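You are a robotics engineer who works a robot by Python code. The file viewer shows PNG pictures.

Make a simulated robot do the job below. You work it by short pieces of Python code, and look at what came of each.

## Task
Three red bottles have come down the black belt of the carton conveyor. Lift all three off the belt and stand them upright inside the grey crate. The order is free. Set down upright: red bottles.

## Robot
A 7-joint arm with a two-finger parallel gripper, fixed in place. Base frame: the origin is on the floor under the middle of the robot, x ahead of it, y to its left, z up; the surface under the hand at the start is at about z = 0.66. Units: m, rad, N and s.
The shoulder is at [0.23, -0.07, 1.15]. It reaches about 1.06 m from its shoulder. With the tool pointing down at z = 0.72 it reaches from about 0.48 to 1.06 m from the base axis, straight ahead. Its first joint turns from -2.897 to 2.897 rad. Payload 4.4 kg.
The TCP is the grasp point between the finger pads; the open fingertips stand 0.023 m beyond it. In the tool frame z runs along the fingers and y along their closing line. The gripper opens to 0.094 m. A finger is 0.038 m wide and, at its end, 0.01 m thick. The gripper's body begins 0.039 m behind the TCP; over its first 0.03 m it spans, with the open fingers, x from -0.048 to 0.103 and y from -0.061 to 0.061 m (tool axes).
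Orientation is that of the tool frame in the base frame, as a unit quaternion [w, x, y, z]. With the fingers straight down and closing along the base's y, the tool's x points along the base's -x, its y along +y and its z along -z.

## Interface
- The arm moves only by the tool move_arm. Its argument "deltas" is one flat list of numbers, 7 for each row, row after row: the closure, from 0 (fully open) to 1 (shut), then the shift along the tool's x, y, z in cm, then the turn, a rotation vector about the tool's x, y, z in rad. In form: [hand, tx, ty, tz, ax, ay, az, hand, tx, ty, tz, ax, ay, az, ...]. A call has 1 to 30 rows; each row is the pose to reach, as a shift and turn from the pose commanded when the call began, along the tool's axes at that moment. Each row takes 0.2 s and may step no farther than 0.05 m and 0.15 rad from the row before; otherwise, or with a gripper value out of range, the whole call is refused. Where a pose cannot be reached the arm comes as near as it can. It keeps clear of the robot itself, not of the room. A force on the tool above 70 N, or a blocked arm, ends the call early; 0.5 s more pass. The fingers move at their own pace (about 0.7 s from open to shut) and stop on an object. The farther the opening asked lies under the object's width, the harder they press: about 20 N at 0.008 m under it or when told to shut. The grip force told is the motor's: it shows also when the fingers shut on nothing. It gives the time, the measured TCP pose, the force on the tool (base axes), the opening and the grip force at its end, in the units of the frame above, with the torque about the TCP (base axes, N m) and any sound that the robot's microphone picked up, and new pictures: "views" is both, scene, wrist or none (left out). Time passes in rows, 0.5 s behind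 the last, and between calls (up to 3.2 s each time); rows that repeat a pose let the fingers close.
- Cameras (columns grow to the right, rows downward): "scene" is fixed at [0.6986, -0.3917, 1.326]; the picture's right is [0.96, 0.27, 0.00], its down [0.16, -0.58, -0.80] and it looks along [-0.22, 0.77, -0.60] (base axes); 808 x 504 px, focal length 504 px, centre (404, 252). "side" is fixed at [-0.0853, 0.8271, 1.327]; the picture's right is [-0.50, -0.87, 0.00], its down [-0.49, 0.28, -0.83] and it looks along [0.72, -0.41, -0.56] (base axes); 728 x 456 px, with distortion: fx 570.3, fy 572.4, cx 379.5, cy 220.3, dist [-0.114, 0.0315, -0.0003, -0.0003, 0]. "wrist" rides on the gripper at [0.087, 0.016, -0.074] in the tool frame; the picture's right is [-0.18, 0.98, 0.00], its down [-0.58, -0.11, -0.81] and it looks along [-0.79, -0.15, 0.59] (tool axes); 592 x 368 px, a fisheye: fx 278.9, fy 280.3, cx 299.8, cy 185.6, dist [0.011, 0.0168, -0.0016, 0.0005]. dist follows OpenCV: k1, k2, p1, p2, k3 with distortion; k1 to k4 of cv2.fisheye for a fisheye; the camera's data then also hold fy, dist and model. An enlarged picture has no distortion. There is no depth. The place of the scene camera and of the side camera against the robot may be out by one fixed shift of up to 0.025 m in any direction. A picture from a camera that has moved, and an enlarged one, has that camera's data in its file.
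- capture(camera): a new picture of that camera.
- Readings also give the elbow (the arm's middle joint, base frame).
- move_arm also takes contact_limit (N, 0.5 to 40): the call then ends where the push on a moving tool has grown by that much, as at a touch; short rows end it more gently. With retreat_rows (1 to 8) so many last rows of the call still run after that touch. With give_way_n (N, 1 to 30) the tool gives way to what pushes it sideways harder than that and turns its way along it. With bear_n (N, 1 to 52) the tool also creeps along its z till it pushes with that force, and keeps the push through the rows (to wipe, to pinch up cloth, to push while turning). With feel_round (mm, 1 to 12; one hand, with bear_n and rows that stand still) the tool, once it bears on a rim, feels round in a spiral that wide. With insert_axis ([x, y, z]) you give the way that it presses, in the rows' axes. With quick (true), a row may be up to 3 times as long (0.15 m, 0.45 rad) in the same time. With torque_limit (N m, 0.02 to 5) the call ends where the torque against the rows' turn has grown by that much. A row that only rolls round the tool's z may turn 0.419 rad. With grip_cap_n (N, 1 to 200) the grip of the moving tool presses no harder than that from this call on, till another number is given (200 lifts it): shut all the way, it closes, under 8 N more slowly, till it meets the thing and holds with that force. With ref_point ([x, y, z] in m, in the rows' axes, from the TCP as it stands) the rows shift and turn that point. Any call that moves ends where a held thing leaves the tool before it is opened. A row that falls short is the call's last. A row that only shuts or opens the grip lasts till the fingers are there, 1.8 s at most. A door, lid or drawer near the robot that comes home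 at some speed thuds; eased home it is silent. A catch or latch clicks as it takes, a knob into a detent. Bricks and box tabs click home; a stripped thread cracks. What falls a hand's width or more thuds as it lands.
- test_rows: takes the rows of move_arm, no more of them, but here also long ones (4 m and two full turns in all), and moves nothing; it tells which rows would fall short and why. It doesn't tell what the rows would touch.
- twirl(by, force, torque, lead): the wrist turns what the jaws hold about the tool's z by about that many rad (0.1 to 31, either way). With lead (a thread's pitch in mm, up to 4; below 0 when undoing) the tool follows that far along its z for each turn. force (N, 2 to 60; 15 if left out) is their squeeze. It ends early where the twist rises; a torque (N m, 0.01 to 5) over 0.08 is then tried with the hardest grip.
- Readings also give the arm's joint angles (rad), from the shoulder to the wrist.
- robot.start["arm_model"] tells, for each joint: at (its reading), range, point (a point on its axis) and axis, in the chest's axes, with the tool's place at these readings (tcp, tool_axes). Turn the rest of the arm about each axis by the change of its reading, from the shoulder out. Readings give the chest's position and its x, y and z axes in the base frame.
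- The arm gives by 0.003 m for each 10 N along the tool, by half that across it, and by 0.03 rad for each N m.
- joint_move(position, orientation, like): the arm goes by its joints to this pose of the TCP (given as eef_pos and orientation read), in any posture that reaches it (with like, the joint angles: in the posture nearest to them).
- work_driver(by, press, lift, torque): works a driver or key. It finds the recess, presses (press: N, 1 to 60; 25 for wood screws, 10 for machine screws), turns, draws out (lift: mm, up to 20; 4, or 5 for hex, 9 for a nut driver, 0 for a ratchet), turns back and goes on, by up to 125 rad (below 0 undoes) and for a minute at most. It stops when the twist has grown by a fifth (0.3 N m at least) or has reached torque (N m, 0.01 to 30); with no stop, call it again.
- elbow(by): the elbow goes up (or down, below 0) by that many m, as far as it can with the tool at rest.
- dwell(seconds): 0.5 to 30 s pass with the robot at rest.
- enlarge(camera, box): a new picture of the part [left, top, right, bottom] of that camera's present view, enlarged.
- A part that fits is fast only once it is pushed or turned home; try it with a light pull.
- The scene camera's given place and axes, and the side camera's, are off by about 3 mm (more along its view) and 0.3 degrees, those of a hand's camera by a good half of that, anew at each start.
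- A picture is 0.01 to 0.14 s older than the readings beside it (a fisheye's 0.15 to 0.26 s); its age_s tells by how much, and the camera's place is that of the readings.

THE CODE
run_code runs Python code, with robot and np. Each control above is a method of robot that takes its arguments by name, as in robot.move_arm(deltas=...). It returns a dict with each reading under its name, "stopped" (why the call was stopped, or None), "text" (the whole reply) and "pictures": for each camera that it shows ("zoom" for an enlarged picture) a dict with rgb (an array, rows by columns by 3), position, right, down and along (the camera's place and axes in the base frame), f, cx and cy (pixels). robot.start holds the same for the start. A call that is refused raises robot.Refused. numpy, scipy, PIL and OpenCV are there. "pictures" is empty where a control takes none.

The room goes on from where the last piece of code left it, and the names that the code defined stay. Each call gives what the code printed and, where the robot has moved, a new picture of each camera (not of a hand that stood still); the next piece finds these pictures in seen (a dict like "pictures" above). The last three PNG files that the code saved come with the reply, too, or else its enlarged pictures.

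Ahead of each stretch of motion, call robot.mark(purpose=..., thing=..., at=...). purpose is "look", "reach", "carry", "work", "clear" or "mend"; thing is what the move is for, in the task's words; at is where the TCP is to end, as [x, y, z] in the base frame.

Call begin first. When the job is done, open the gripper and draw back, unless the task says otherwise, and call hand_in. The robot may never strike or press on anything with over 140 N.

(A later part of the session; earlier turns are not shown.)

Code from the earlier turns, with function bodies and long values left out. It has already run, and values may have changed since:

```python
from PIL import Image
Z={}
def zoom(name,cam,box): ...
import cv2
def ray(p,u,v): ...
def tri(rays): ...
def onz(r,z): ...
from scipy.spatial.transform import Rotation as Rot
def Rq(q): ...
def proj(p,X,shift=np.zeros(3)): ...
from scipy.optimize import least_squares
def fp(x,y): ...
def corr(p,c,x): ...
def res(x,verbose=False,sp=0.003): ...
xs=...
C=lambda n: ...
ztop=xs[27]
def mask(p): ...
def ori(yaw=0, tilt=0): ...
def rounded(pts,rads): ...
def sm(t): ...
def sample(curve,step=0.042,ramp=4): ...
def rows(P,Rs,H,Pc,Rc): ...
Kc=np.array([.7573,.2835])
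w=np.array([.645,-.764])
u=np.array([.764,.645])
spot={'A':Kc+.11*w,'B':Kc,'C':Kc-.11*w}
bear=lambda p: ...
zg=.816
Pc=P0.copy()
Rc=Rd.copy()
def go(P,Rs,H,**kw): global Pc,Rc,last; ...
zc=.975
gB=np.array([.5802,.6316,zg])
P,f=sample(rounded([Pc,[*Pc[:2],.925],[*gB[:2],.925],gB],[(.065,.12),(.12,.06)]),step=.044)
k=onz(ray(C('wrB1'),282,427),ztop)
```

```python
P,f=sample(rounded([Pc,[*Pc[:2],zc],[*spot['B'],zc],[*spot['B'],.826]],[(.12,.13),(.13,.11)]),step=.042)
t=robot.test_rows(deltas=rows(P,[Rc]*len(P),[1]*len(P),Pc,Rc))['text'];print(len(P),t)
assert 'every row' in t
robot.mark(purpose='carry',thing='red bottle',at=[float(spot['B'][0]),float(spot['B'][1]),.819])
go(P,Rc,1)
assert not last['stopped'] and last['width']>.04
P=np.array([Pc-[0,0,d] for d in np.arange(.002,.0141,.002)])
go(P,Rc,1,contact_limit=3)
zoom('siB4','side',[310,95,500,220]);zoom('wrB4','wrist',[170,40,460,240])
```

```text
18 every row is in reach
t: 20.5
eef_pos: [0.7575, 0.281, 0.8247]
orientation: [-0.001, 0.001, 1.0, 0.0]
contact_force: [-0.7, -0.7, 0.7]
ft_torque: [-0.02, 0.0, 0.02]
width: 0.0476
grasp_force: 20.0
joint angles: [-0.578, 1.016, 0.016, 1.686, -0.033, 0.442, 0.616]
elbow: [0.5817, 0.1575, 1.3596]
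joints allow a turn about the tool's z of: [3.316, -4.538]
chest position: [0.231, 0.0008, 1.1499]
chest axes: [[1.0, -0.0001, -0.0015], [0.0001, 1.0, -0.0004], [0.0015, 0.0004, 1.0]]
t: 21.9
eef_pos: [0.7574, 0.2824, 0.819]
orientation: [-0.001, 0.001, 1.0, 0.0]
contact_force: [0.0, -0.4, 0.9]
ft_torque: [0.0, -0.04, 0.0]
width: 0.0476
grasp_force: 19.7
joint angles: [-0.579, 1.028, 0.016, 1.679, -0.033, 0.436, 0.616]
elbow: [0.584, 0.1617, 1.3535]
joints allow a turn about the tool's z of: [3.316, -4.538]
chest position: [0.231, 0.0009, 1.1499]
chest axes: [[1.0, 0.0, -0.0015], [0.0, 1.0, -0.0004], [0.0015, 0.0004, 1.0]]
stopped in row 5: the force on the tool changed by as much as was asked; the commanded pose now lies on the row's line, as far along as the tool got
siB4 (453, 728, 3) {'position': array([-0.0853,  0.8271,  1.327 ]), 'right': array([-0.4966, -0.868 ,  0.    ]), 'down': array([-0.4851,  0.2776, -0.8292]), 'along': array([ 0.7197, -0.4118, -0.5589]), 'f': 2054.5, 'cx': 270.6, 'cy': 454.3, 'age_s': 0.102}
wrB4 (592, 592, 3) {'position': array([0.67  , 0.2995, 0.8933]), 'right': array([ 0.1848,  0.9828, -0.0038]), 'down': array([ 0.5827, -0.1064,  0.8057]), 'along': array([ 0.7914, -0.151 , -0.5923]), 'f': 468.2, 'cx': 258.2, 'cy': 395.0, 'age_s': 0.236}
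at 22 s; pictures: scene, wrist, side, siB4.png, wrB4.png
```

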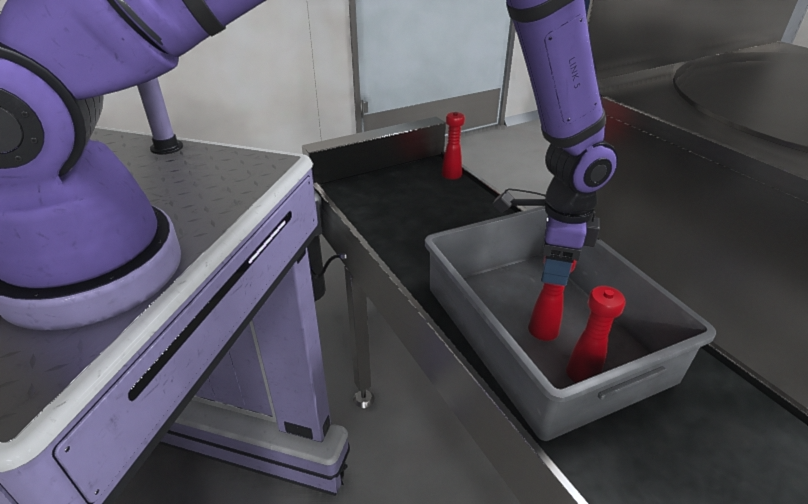

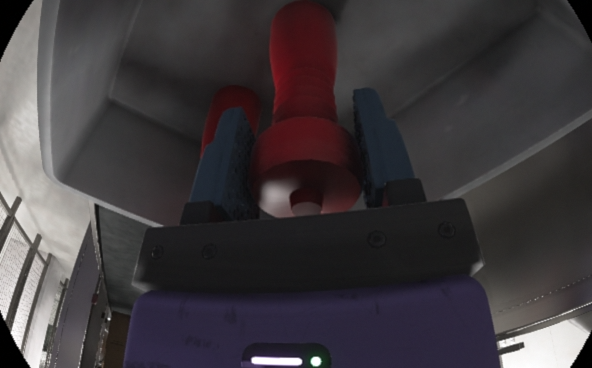

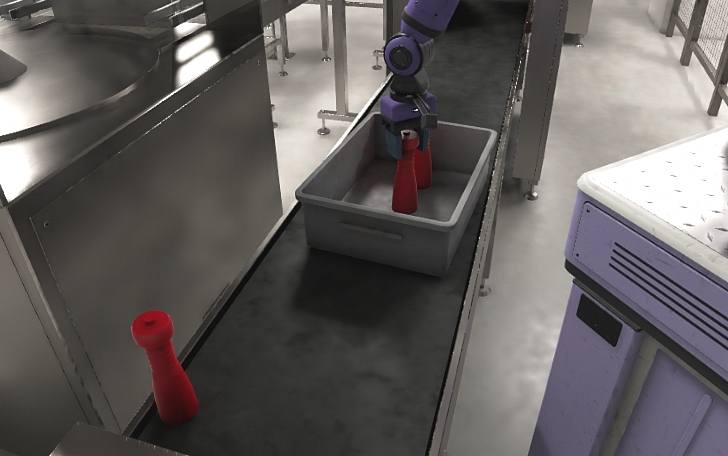

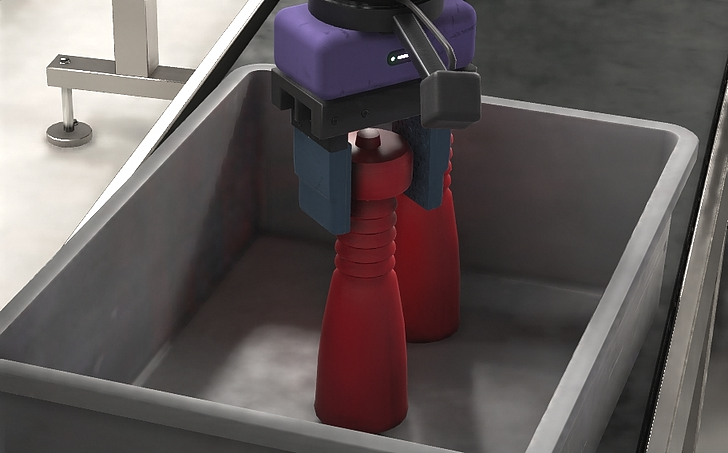

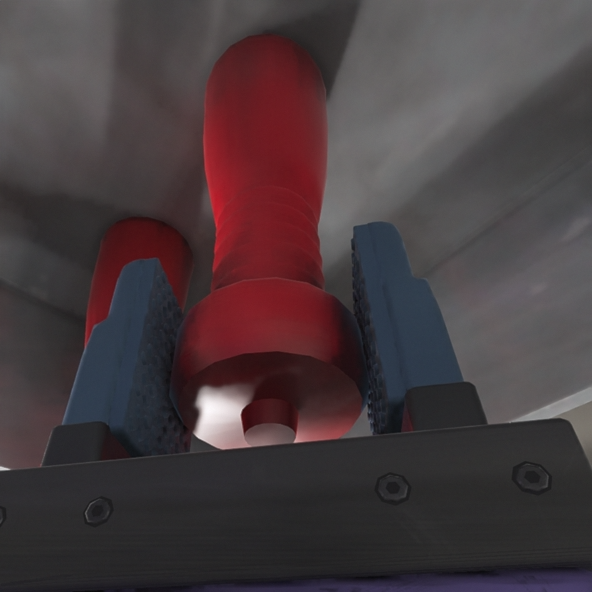

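```python
extra=[('wrA1',0,267,425),('wrA2',0,267,425),('wrB2',1,270,438)]
def res2(x):
    r=list(res(x))
    for n,j,u_,v_ in extra:
        r+=list((proj(corr(Z[n],'wr',x),np.array([x[21+2*j],x[22+2*j],x[27]]))[0]-[u_,v_])/4)
    return np.array(r)
so=least_squares(res2,xs);print(so.cost,so.x[21:],xs[21:])
gC=np.array([.4795,.8208,.817]);yC=bear(gC);RC=ori(yC,30);print(RC,yC)
Pc[:2]=spot['B']
pre=gC-.12*RC[:,2]
PC_,f=sample(rounded([Pc,[*Pc[:2],.925],pre,gC],[(.065,.12),(.11,.06)]),step=.042)
g=sm((f-.06)/.84)*.5+.5*np.clip((f-.06)/.84,0,1)
RsC=[ori(yC*a,30*a) for a in g]
print(len(PC_),max(Rot.from_matrix(a.T@b).magnitude() for a,b in zip(RsC,RsC[1:])))
print(np.c_[PC_,g])
print(robot.test_rows(deltas=rows(PC_,RsC,[1]*len(PC_),Pc,Rc))['text'])
```

```text
10.14186699363701 [0.33   0.5456 0.5827 0.6336 0.4811 0.8223 0.835 ] [0.3298 0.5452 0.5814 0.6314 0.4801 0.8197 0.8358]
[[-0.2329 -0.9631  0.1345]
 [-0.8341  0.269   0.4816]
 [-0.5     0.     -0.866 ]] 74.39621429501072
21 0.11467858173888695
[[0.7573 0.2835 0.8269 0.    ]
 [0.7573 0.2835 0.8495 0.    ]
 [0.7549 0.2874 0.8827 0.0178]
 [0.7402 0.3113 0.9099 0.0616]
 [0.7199 0.3445 0.9211 0.1166]
 [0.6987 0.3791 0.9241 0.1804]
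 [0.6774 0.4138 0.9239 0.2512]
 [0.6562 0.4485 0.9236 0.3273]
 [0.6349 0.4832 0.9233 0.407 ]
 [0.6136 0.5178 0.923  0.4887]
 [0.5924 0.5525 0.9227 0.5706]
 [0.5711 0.5872 0.9224 0.6511]
 [0.5499 0.6219 0.9221 0.7284]
 [0.5286 0.6566 0.9218 0.8008]
 [0.5076 0.6914 0.9207 0.8666]
 [0.4887 0.7269 0.9149 0.9242]
 [0.4744 0.7618 0.9003 0.9718]
 [0.4709 0.7897 0.8727 1.    ]
 [0.4754 0.8061 0.8434 1.    ]
 [0.4784 0.817  0.8239 1.    ]
 [0.4795 0.8208 0.817  1.    ]]
every row is in reach
at 22 s; pictures: scene, wrist, side
```

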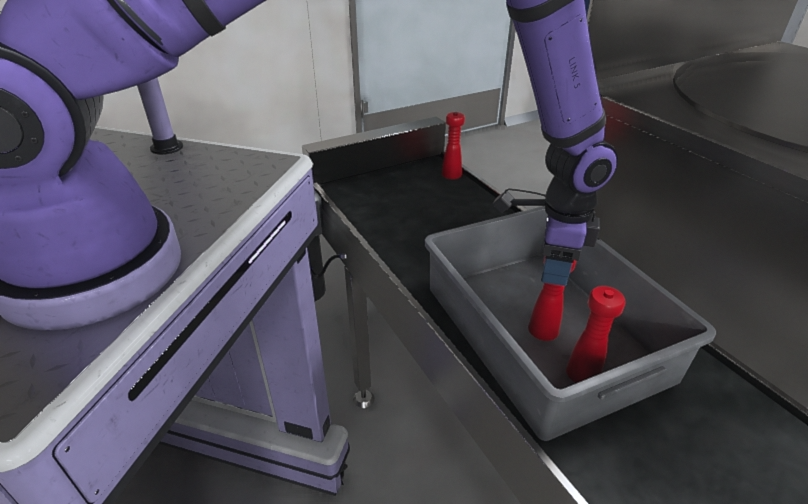

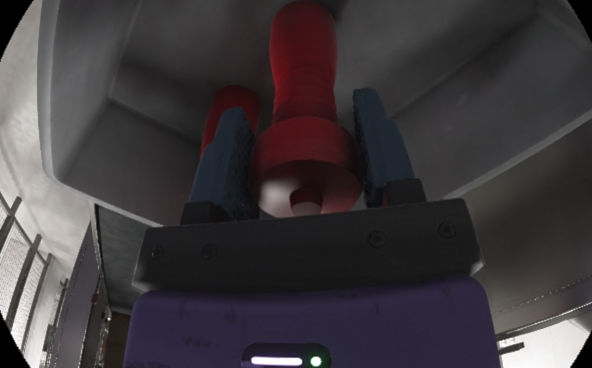

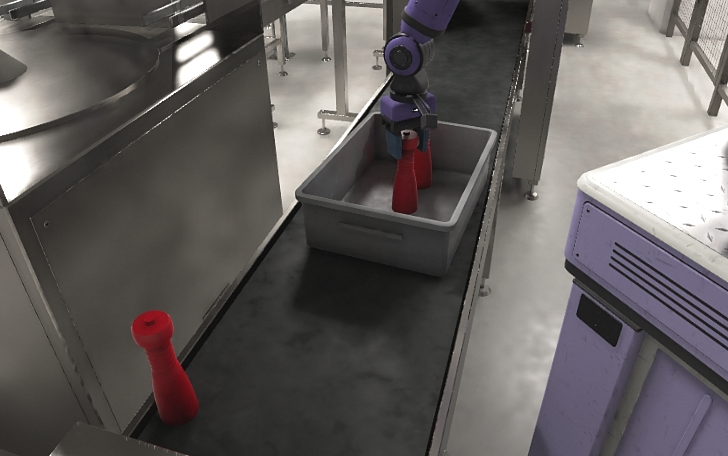

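```python
PC2=PC_+np.outer(f,[.0015,.002,0]);gC=PC2[-1].copy()
robot.mark(purpose='clear',thing='red bottle',at=[float(v) for v in Pc])
go([Pc],Rc,0)
assert last['width']>.085
robot.mark(purpose='reach',thing='red bottle',at=[float(v) for v in gC])
go(PC2,RsC,0)
zoom('siC1','side',[75,295,255,435]);zoom('scC1','scene',[390,100,520,190]);zoom('wrC1','wrist',[170,40,460,240])
```

```text
t: 22.8
eef_pos: [0.7572, 0.2825, 0.8187]
orientation: [-0.002, 0.001, 1.0, -0.001]
contact_force: [0.3, -0.1, 0.1]
mean force: [-0.33, -0.01, 0.03]
ft_torque: [0.02, 0.0, 0.0]
width: 0.094
grasp_force: 0.1
joint angles: [-0.579, 1.028, 0.016, 1.679, -0.033, 0.438, 0.616]
elbow: [0.584, 0.1617, 1.3535]
joints allow a turn about the tool's z of: [3.316, -4.538]
chest position: [0.231, 0.0009, 1.1499]
chest axes: [[1.0, 0.0, -0.0015], [0.0, 1.0, -0.0004], [0.0015, 0.0004, 1.0]]
t: 27.3
eef_pos: [0.4815, 0.8227, 0.817]
orientation: [0.206, -0.584, 0.77, 0.154]
contact_force: [0.7, 0.3, -0.2]
ft_torque: [-0.02, -0.01, 0.01]
width: 0.094
grasp_force: 0.1
joint angles: [-1.218, 1.463, 0.244, 0.698, -0.401, 0.489, 0.187]
elbow: [0.3825, 0.3732, 1.1581]
joints allow a turn about the tool's z of: [3.316, -3.491]
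chest position: [0.2323, 0.0013, 1.1488]
chest axes: [[1.0, 0.0, -0.0011], [0.0, 1.0, -0.0012], [0.0011, 0.0012, 1.0]]
siC1 (453, 728, 3) {'position': array([-0.0853,  0.8271,  1.327 ]), 'right': array([-0.4966, -0.868 ,  0.    ]), 'down': array([-0.4851,  0.2776, -0.8292]), 'along': array([ 0.7197, -0.4118, -0.5589]), 'f': 1730.8, 'cx': 1038.6, 'cy': -227.8, 'age_s': 0.088}
scC1 (504, 808, 3) {'position': array([ 0.6986, -0.3917,  1.326 ]), 'right': array([0.9624, 0.2715, 0.    ]), 'down': array([ 0.163 , -0.5776, -0.7999]), 'along': array([-0.2172,  0.7698, -0.6002]), 'f': 2820.0, 'cx': 118.4, 'cy': 851.2, 'age_s': 0.083}
wrC1 (592, 592, 3) {'position': array([0.4342, 0.7193, 0.8379]), 'right': array([-0.9048,  0.4163,  0.0889]), 'down': array([0.1296, 0.0705, 0.989 ]), 'along': array([ 0.4054,  0.9065, -0.1177]), 'f': 468.2, 'cx': 258.2, 'cy': 395.0, 'age_s': 0.247}
at 28 s; pictures: scene, wrist, side, siC1.png, scC1.png, wrC1.png
```

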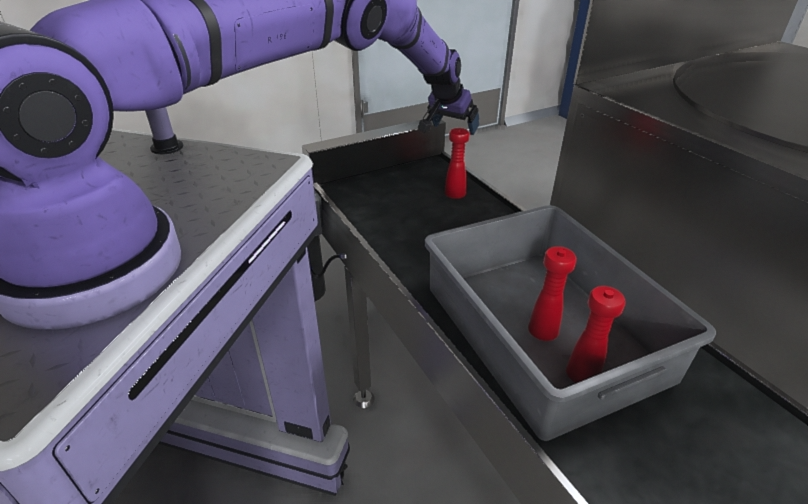

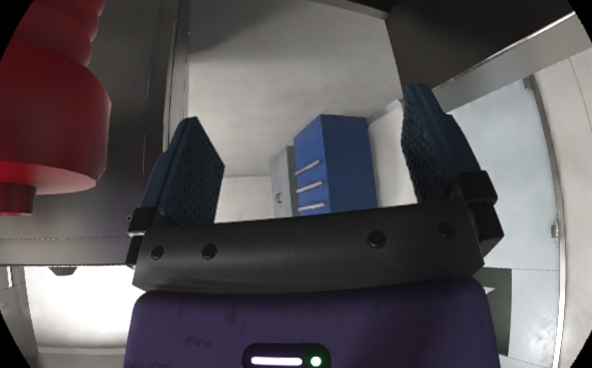

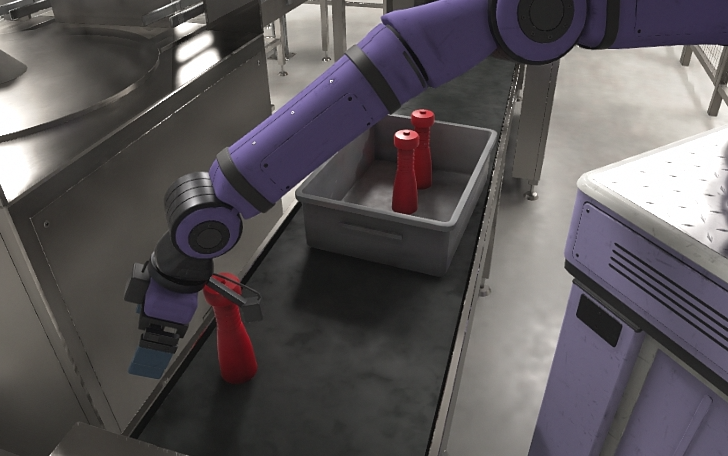

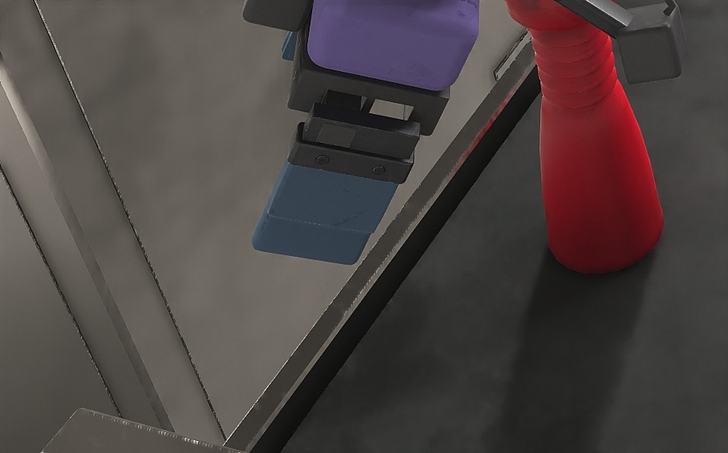

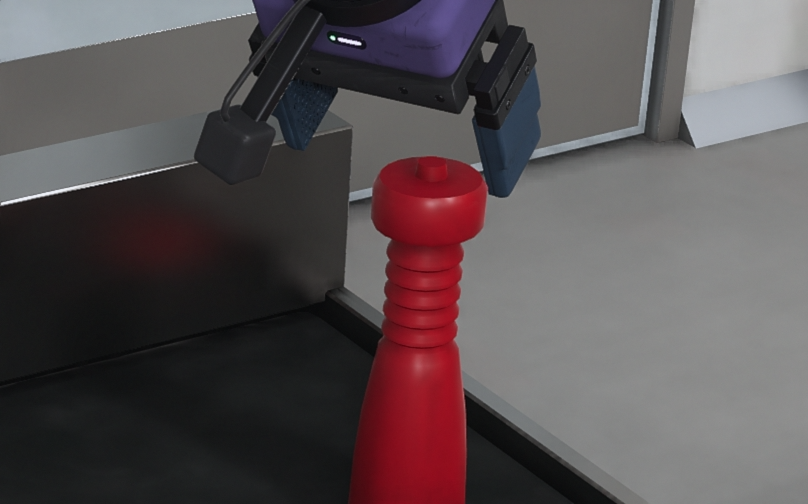

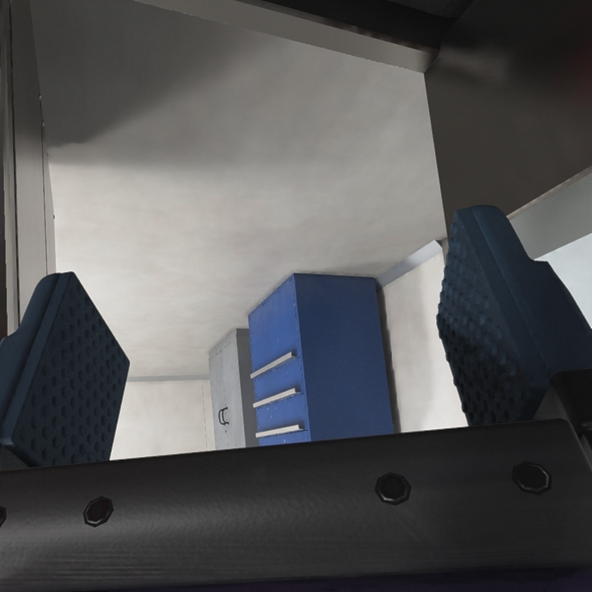

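```python
zoom('siC2','side',[150,260,320,395]);zoom('scC2','scene',[395,115,525,205]);zoom('wrC2','wrist',[5,30,140,235])
print(last.keys())
```

```text
siC2 (453, 728, 3) {'position': array([-0.0853,  0.8271,  1.327 ]), 'right': array([-0.4966, -0.868 ,  0.    ]), 'down': array([-0.4851,  0.2776, -0.8292]), 'along': array([ 0.7197, -0.4118, -0.5589]), 'f': 1852.3, 'cx': 844.3, 'cy': -128.7, 'age_s': 0.113}
scC2 (504, 808, 3) {'position': array([ 0.6986, -0.3917,  1.326 ]), 'right': array([0.9624, 0.2715, 0.    ]), 'down': array([ 0.163 , -0.5776, -0.7999]), 'along': array([-0.2172,  0.7698, -0.6002]), 'f': 2820.0, 'cx': 90.4, 'cy': 767.2, 'age_s': 0.084}
wrC2 (592, 592, 3) {'position': array([0.4342, 0.7193, 0.8379]), 'right': array([-0.9048,  0.4163,  0.0889]), 'down': array([0.1296, 0.0705, 0.989 ]), 'along': array([ 0.4054,  0.9065, -0.1177]), 'f': 244.1, 'cx': 523.4, 'cy': 523.4, 'age_s': 0.247}
dict_keys(['stopped', 'text', 't', 'eef_pos', 'orientation', 'contact_force', 'ft_torque', 'width', 'grasp_force', 'joint angles', 'elbow', "joints allow a turn about the tool's z of", 'chest position', 'chest axes', 'pictures'])
at 28 s; pictures: siC2.png, scC2.png, wrC2.png
```

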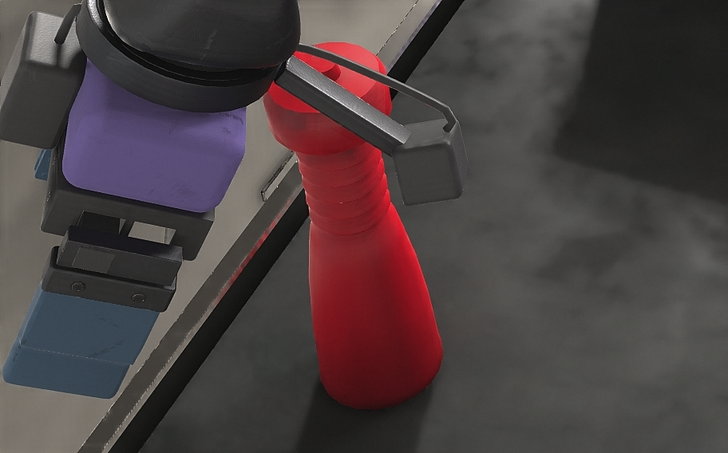

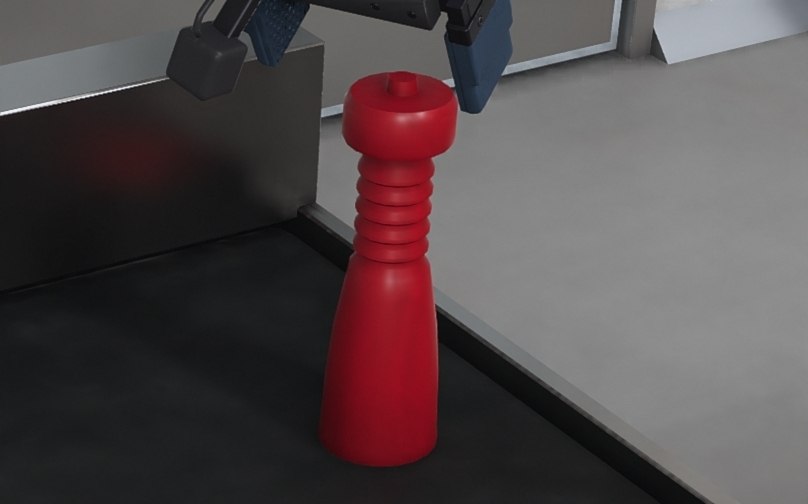

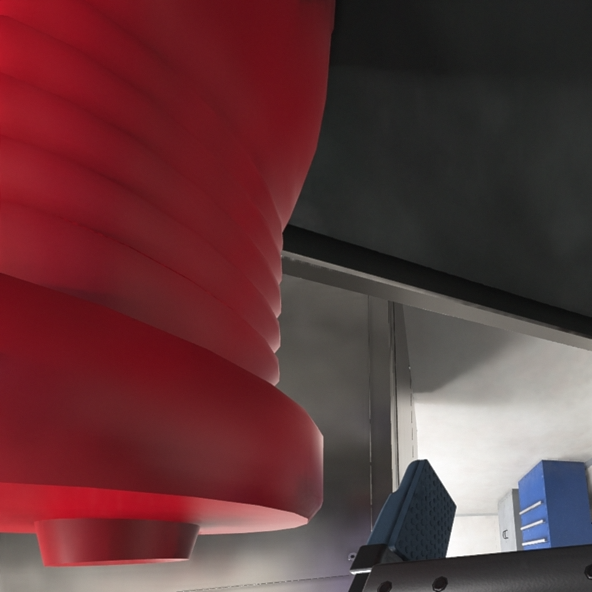

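```python
x2=so.x;C2=lambda n:corr(Z[n],n[:2],x2);zt=x2[27]
a=onz(ray(C2('scC2'),403,76),zt);b=onz(ray(C2('scC1'),431.5,160.5),zt);print(a,b)
print(tri([ray(C2('scC2'),403,76),ray(Z['wrC2'],123,562)]))
prof=[(.6635,.027),(.70,.025),(.72,.023),(.75,.0175),(.78,.0165),(.81,.024),(.825,.024),(.829,.0215),(.835,.0055)]
def rings(xy):
    t=np.linspace(0,6.283,40)
    return np.concatenate([np.stack([xy[0]+r*np.cos(t),xy[1]+r*np.sin(t),z+0*t],1) for z,r in prof])
for n in('siC2','scC2'):
    im=Z[n]['rgb'].copy()
    for u_,v_ in proj(C2(n),rings(a)):cv2.circle(im,(int(round(u_)),int(round(v_))),1,(255,255,0),-1)
    Image.fromarray(im).save(n+'o.png')
zoom('scK2','scene',[400,195,740,450])
```

```text
[0.5105 0.7256 0.835 ] [0.5108 0.7251 0.835 ]
(array([0.51  , 0.7286, 0.8337]), [1.9277078485512626e-05, 1.9277078485697368e-05])
scK2 (504, 808, 3) {'position': array([ 0.6986, -0.3917,  1.326 ]), 'right': array([0.9624, 0.2715, 0.    ]), 'down': array([ 0.163 , -0.5776, -0.7999]), 'along': array([-0.2172,  0.7698, -0.6002]), 'f': 995.3, 'cx': 75.9, 'cy': 112.7, 'age_s': 0.084}
at 28 s; pictures: siC2o.png, scC2o.png, scK2.png
```

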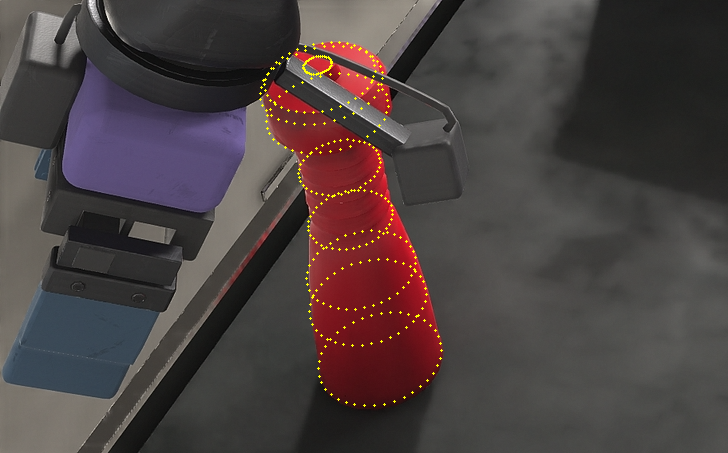

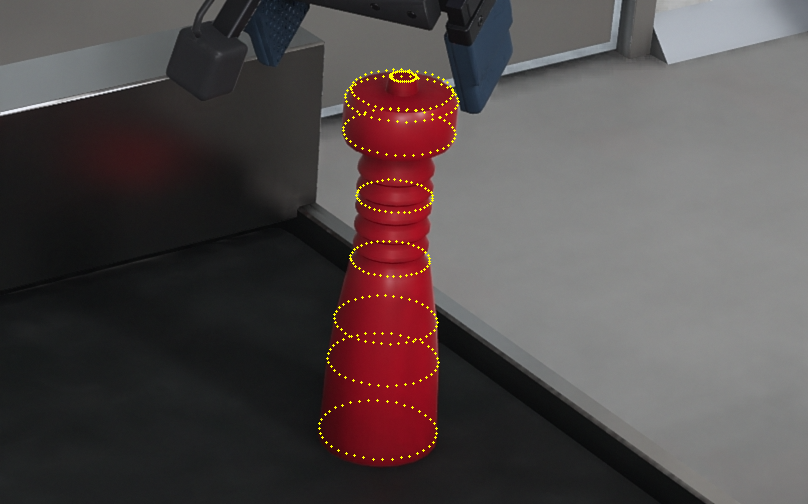

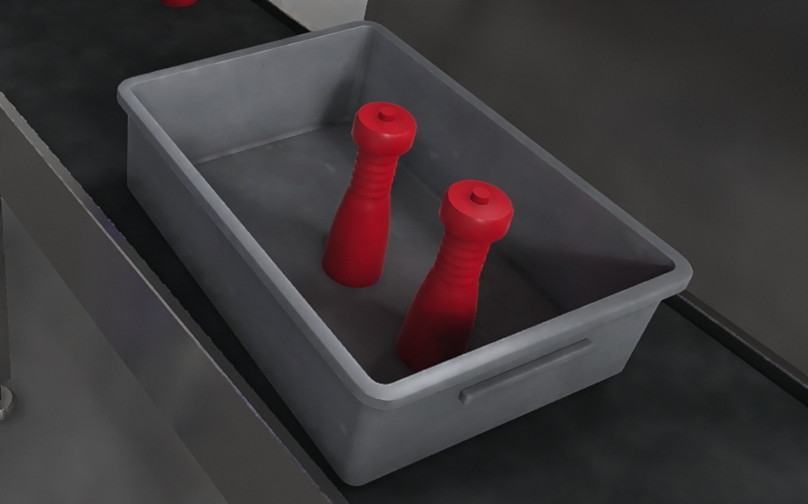

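```python
cN=np.array([.5108,.7255]);gN=np.array([*cN,.8165]);yN=bear(gN);RN=ori(yN,10)
def box(x,y,z):
    return np.array([[a,b,c] for a in np.linspace(*x,7) for b in np.linspace(*y,7) for c in np.linspace(*z,7)])
hand=np.concatenate([box((-.019,.019),(.047,.061),(-.04,.023)),box((-.019,.019),(-.061,-.047),(-.04,.023)),box((-.048,.03),(-.061,.061),(-.1,-.039)),box((.075,.125),(-.005,.04),(-.11,-.055))])
def clr(p,R,xy,top=.829):
    X=p+hand@R.T;r=np.linalg.norm(X[:,:2]-xy,axis=1)
    d1=np.hypot(np.maximum(r-.024,0),np.maximum(X[:,2]-top,0));d2=np.hypot(np.maximum(r-.007,0),np.maximum(X[:,2]-top-.007,0))
    return min(d1.min(),d2.min())
PN,f=sample(rounded([Pc,Pc+[0,0,.08],gN-.081*RN[:,2],gN],[(.05,.05),(.05,.05)]),step=.035,ramp=3)
g=sm((f-.1)/.75)
RsN=[ori(yC+(yN-yC)*a,30-20*a) for a in g]
print(clr(Pc,Rc,cN));print(np.c_[PN,g,[clr(p,R,cN) for p,R in zip(PN,RsN)]])
print(robot.test_rows(deltas=rows(PN,RsN,[0]*len(PN),Pc,Rc))['text'])
```

```text
0.018004742842751557
[[0.481  0.8228 0.8258 0.     0.0228]
 [0.481  0.8228 0.8498 0.0085 0.038 ]
 [0.4831 0.8137 0.8808 0.1473 0.0518]
 [0.4896 0.785  0.896  0.4048 0.0428]
 [0.4972 0.7519 0.896  0.6913 0.0385]
 [0.505  0.7241 0.8806 0.9186 0.0328]
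 [0.5089 0.7201 0.8489 1.     0.023 ]
 [0.5103 0.7241 0.8252 1.     0.023 ]
 [0.5108 0.7255 0.8165 1.     0.0186]]
every row is in reach
at 28 s; pictures: scene, wrist, side
```

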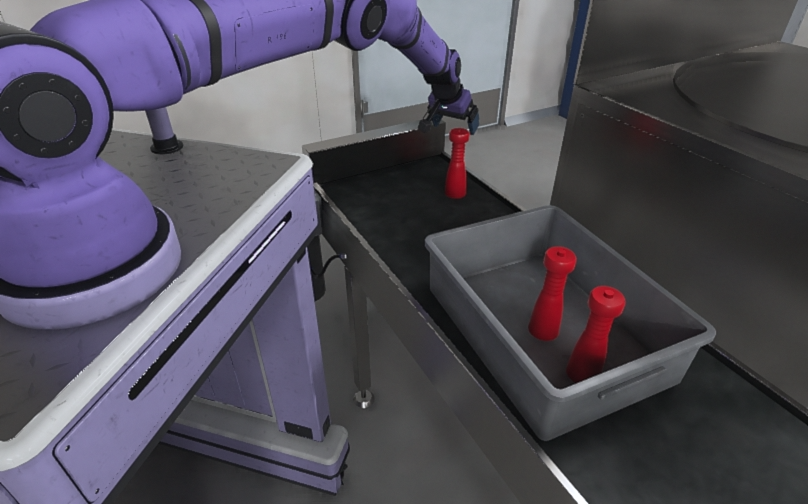

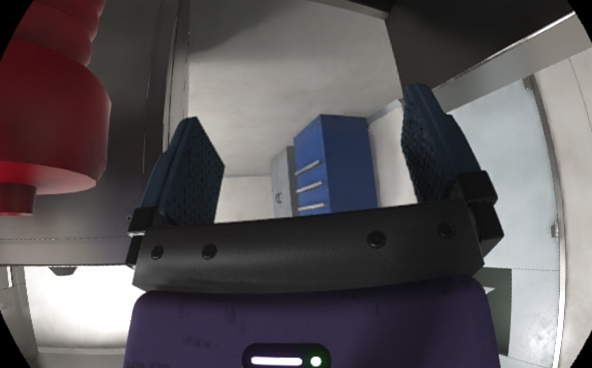

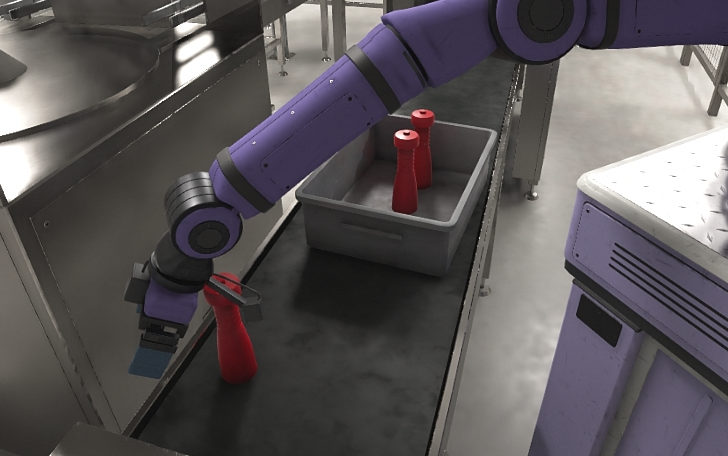

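```python
robot.mark(purpose='mend',thing='red bottle',at=[float(v) for v in gN])
go(PN,RsN,0)
zoom('siC3','side',[150,260,320,395]);zoom('scC3','scene',[395,115,525,205]);zoom('wrC3','wrist',[170,40,460,240])
```

```text
t: 30.4
eef_pos: [0.5116, 0.7231, 0.8159]
orientation: [0.07, -0.576, 0.813, 0.049]
contact_force: [-0.9, 0.4, 1.0]
ft_torque: [0.02, 0.0, -0.02]
width: 0.094
grasp_force: 0.1
joint angles: [-1.117, 1.344, 0.267, 0.925, -0.375, 0.737, 0.185]
elbow: [0.4249, 0.3532, 1.2145]
joints allow a turn about the tool's z of: [3.316, -3.491]
chest position: [0.2323, 0.0012, 1.1487]
chest axes: [[1.0, 0.0, -0.0012], [0.0, 1.0, -0.0011], [0.0012, 0.0011, 1.0]]
siC3 (453, 728, 3) {'position': array([-0.0853,  0.8271,  1.327 ]), 'right': array([-0.4966, -0.868 ,  0.    ]), 'down': array([-0.4851,  0.2776, -0.8292]), 'along': array([ 0.7197, -0.4118, -0.5589]), 'f': 1852.3, 'cx': 844.3, 'cy': -128.7, 'age_s': 0.087}
scC3 (504, 808, 3) {'position': array([ 0.6986, -0.3917,  1.326 ]), 'right': array([0.9624, 0.2715, 0.    ]), 'down': array([ 0.163 , -0.5776, -0.7999]), 'along': array([-0.2172,  0.7698, -0.6002]), 'f': 2820.0, 'cx': 90.4, 'cy': 767.2, 'age_s': 0.092}
wrC3 (592, 592, 3) {'position': array([0.4621, 0.6372, 0.8749]), 'right': array([-0.8675,  0.4965,  0.0318]), 'down': array([0.2461, 0.3728, 0.8947]), 'along': array([ 0.4323,  0.7839, -0.4456]), 'f': 468.2, 'cx': 258.2, 'cy': 395.0, 'age_s': 0.255}
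at 30 s; pictures: scene, wrist, side, siC3.png, scC3.png, wrC3.png
```

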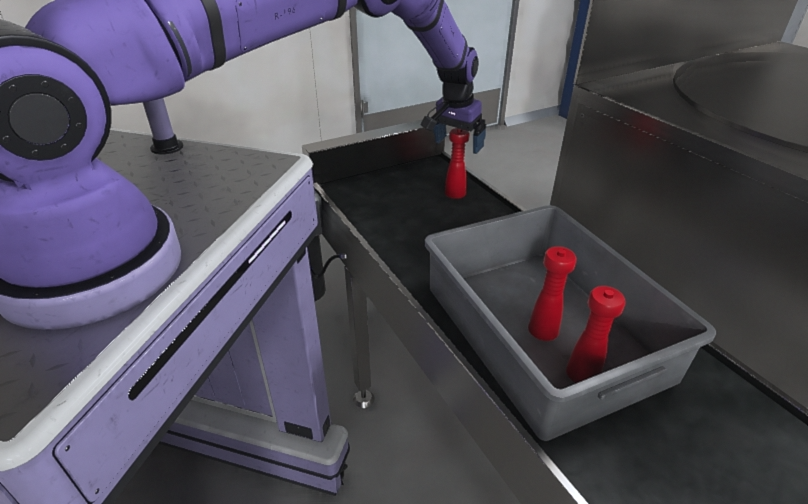

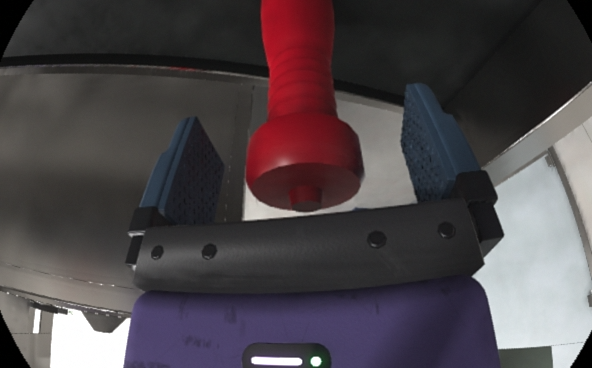

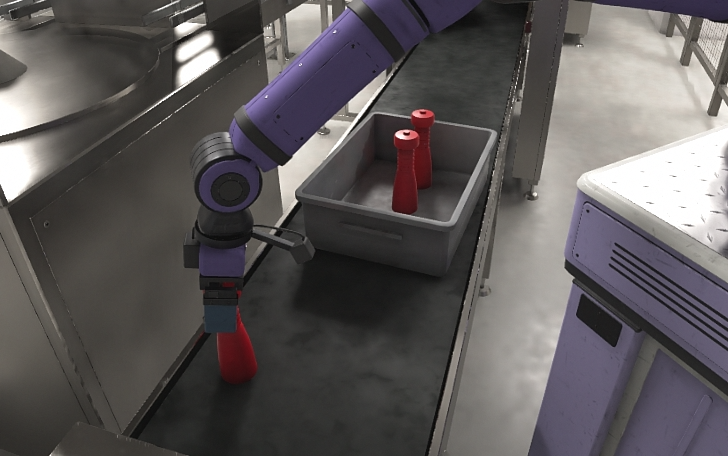

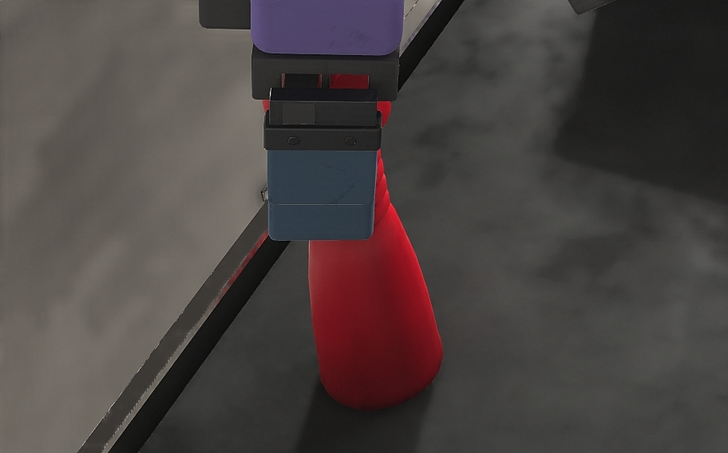

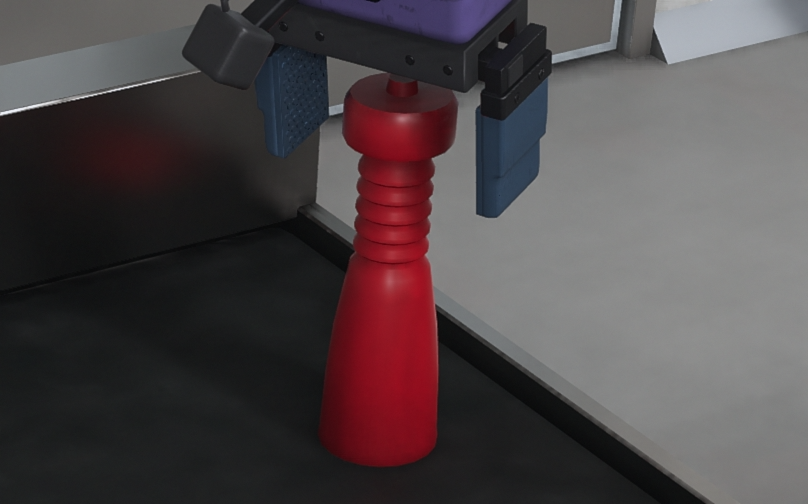

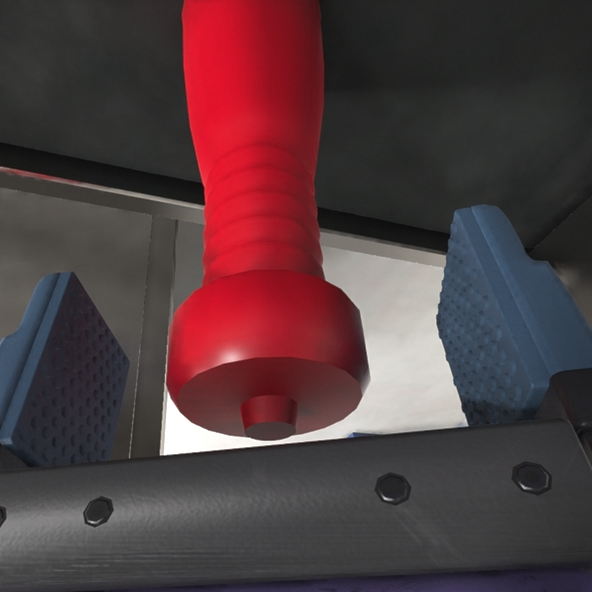

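```python
robot.mark(purpose='reach',thing='red bottle',at=[float(v) for v in gN])
go([Pc],Rc,1)
P,f=sample(rounded([Pc,[*Pc[:2],zc],[*spot['C'],zc],[*spot['C'],.828]],[(.12,.14),(.085,.11)]),step=.042)
yS=bear(spot['C']);RsS=[ori(yN+(yS-yN)*a,10) for a in sm((f-.08)/.76)]
print(len(P),robot.test_rows(deltas=rows(P,RsS,[1]*len(P),Pc,Rc))['text'])
print(np.c_[P,(P[:,:2]-Kc)@u,(P[:,:2]-Kc)@w,P[:,2]-.154,[clr(p,R,spot['B'],.833) for p,R in zip(P,RsS)]])
zoom('scC4','scene',[395,115,525,205]);zoom('wrC4','wrist',[170,40,460,240])
```

```text
t: 31.7
eef_pos: [0.5106, 0.7245, 0.8173]
orientation: [0.072, -0.577, 0.812, 0.048]
contact_force: [0.8, 0.3, 0.0]
mean force: [0.11, 0.21, -0.1]
ft_torque: [0.01, 0.01, 0.01]
width: 0.0479
grasp_force: 20.4
joint angles: [-1.121, 1.342, 0.264, 0.927, -0.377, 0.738, 0.188]
elbow: [0.4219, 0.3501, 1.216]
joints allow a turn about the tool's z of: [3.316, -3.491]
chest position: [0.2323, 0.0012, 1.1487]
chest axes: [[1.0, 0.0, -0.0012], [0.0, 1.0, -0.0011], [0.0012, 0.0011, 1.0]]
18 every row is in reach
[[ 0.5108  0.7255  0.8245  0.0968 -0.4967  0.6705  0.4021]
 [ 0.5108  0.7255  0.8472  0.0968 -0.4967  0.6932  0.4042]
 [ 0.5116  0.7238  0.8812  0.0963 -0.4948  0.7272  0.4079]
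 [ 0.517   0.7128  0.9192  0.0933 -0.4829  0.7652  0.4076]
 [ 0.5288  0.6887  0.9497  0.0868 -0.457   0.7957  0.3956]
 [ 0.545   0.6557  0.9672  0.0779 -0.4213  0.8132  0.3635]
 [ 0.5628  0.6196  0.9742  0.0681 -0.3822  0.8202  0.3264]
 [ 0.5808  0.5828  0.975   0.0582 -0.3425  0.821   0.2876]
 [ 0.5988  0.5461  0.975   0.0483 -0.3028  0.821   0.2498]
 [ 0.6168  0.5093  0.975   0.0383 -0.2631  0.821   0.2139]
 [ 0.6348  0.4726  0.975   0.0284 -0.2234  0.821   0.1807]
 [ 0.6529  0.4358  0.9747  0.0185 -0.1837  0.8207  0.1516]
 [ 0.6699  0.4011  0.9625  0.0091 -0.1463  0.8085  0.1199]
 [ 0.6812  0.378   0.9314  0.0028 -0.1213  0.7774  0.0809]
 [ 0.6857  0.3689  0.8927  0.0004 -0.1115  0.7387  0.0431]
 [ 0.6864  0.3675  0.8587  0.     -0.11    0.7047  0.0248]
 [ 0.6864  0.3675  0.836   0.     -0.11    0.682   0.0248]
 [ 0.6864  0.3675  0.828   0.     -0.11    0.674   0.0248]]
scC4 (504, 808, 3) {'position': array([ 0.6986, -0.3917,  1.326 ]), 'right': array([0.9624, 0.2715, 0.    ]), 'down': array([ 0.163 , -0.5776, -0.7999]), 'along': array([-0.2172,  0.7698, -0.6002]), 'f': 2820.0, 'cx': 90.4, 'cy': 767.2, 'age_s': 0.096}
wrC4 (592, 592, 3) {'position': array([0.4625, 0.6369, 0.8761]), 'right': array([-0.8674,  0.4968,  0.0298]), 'down': array([0.2446, 0.3733, 0.8949]), 'along': array([ 0.4334,  0.7834, -0.4454]), 'f': 468.2, 'cx': 258.2, 'cy': 395.0, 'age_s': 0.259}
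at 32 s; pictures: scene, wrist, side, scC4.png, wrC4.png
```

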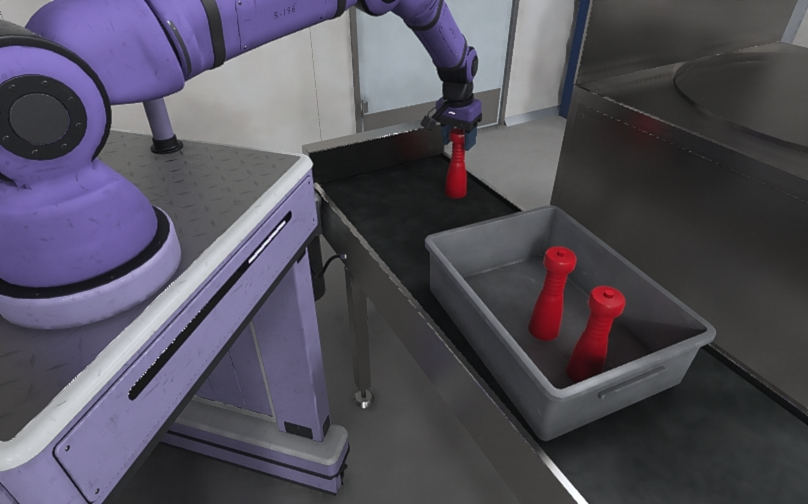

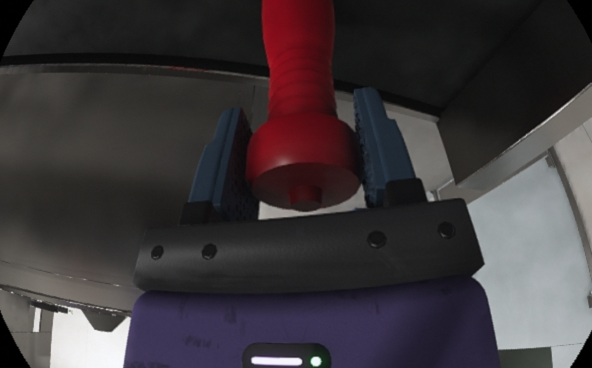

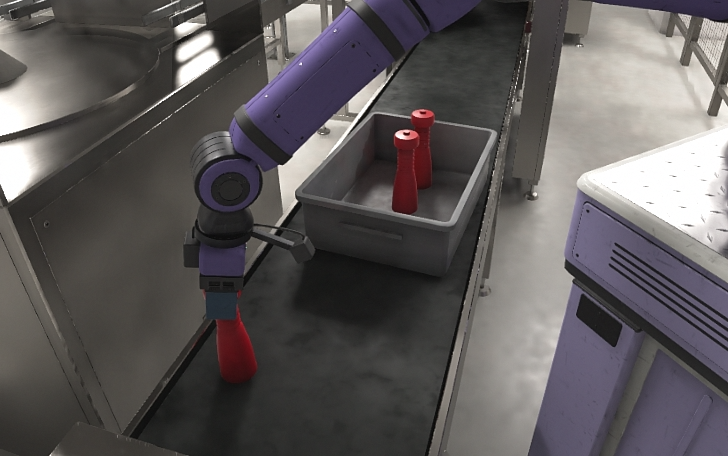

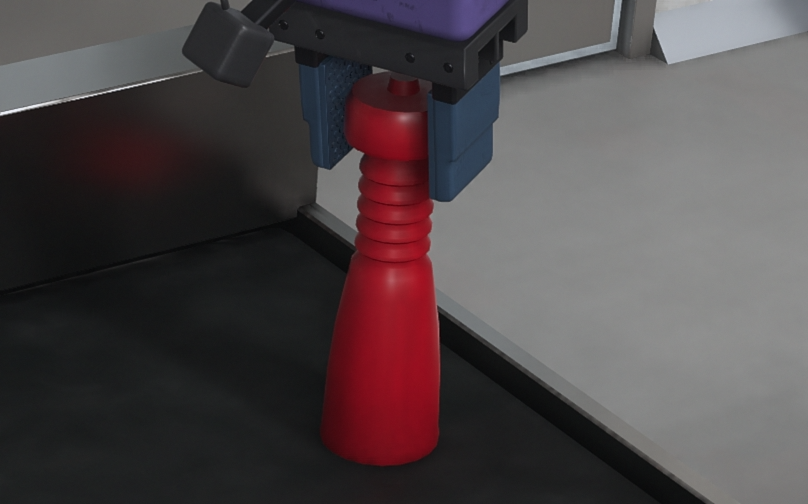

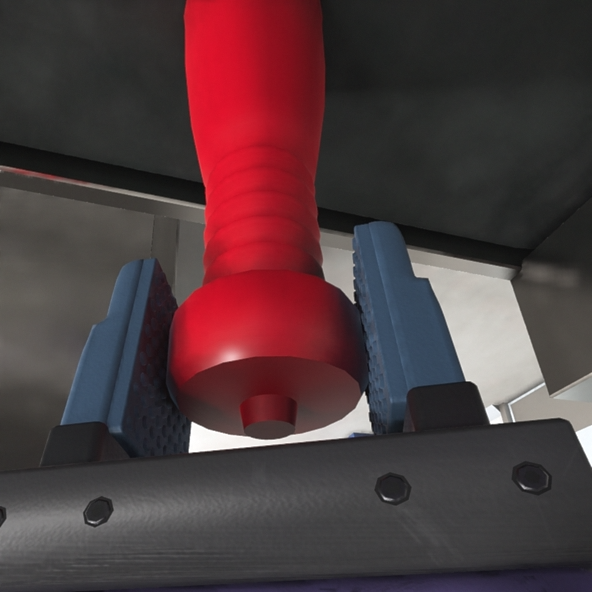

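```python
robot.mark(purpose='carry',thing='red bottle',at=[float(spot['C'][0]),float(spot['C'][1]),.821])
go(P,RsS,1)
zoom('scC5','scene',[440,180,640,345]);zoom('wrC5','wrist',[170,40,460,240])
print(Rot.from_matrix(Rq(last['orientation'])@Rc.T).as_rotvec())
```

```text
t: 36.2
eef_pos: [0.6859, 0.3655, 0.8273]
orientation: [0.082, -0.37, 0.925, 0.033]
contact_force: [0.4, -0.6, 0.2]
ft_torque: [-0.02, -0.01, -0.01]
width: 0.0479
grasp_force: 19.5
joint angles: [-0.707, 0.983, 0.075, 1.792, -0.304, 0.197, 0.272]
elbow: [0.5404, 0.2006, 1.3741]
joints allow a turn about the tool's z of: [4.014, -4.014]
chest position: [0.2314, 0.0003, 1.1504]
chest axes: [[1.0, 0.0, -0.0014], [0.0, 1.0, -0.0005], [0.0014, 0.0005, 1.0]]
scC5 (504, 808, 3) {'position': array([ 0.6986, -0.3917,  1.326 ]), 'right': array([0.9624, 0.2715, 0.    ]), 'down': array([ 0.163 , -0.5776, -0.7999]), 'along': array([-0.2172,  0.7698, -0.6002]), 'f': 1538.2, 'cx': -11.4, 'cy': 219.9, 'age_s': 0.109}
wrC5 (592, 592, 3) {'position': array([0.6043, 0.3102, 0.8864]), 'right': array([-0.5467,  0.8367,  0.0343]), 'down': array([0.3875, 0.2164, 0.8961]), 'along': array([ 0.7423,  0.5032, -0.4425]), 'f': 468.2, 'cx': 258.2, 'cy': 395.0, 'age_s': 0.239}
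[ 0.002  -0.0015 -0.0033]
at 36 s; pictures: scene, wrist, side, scC5.png, wrC5.png
```

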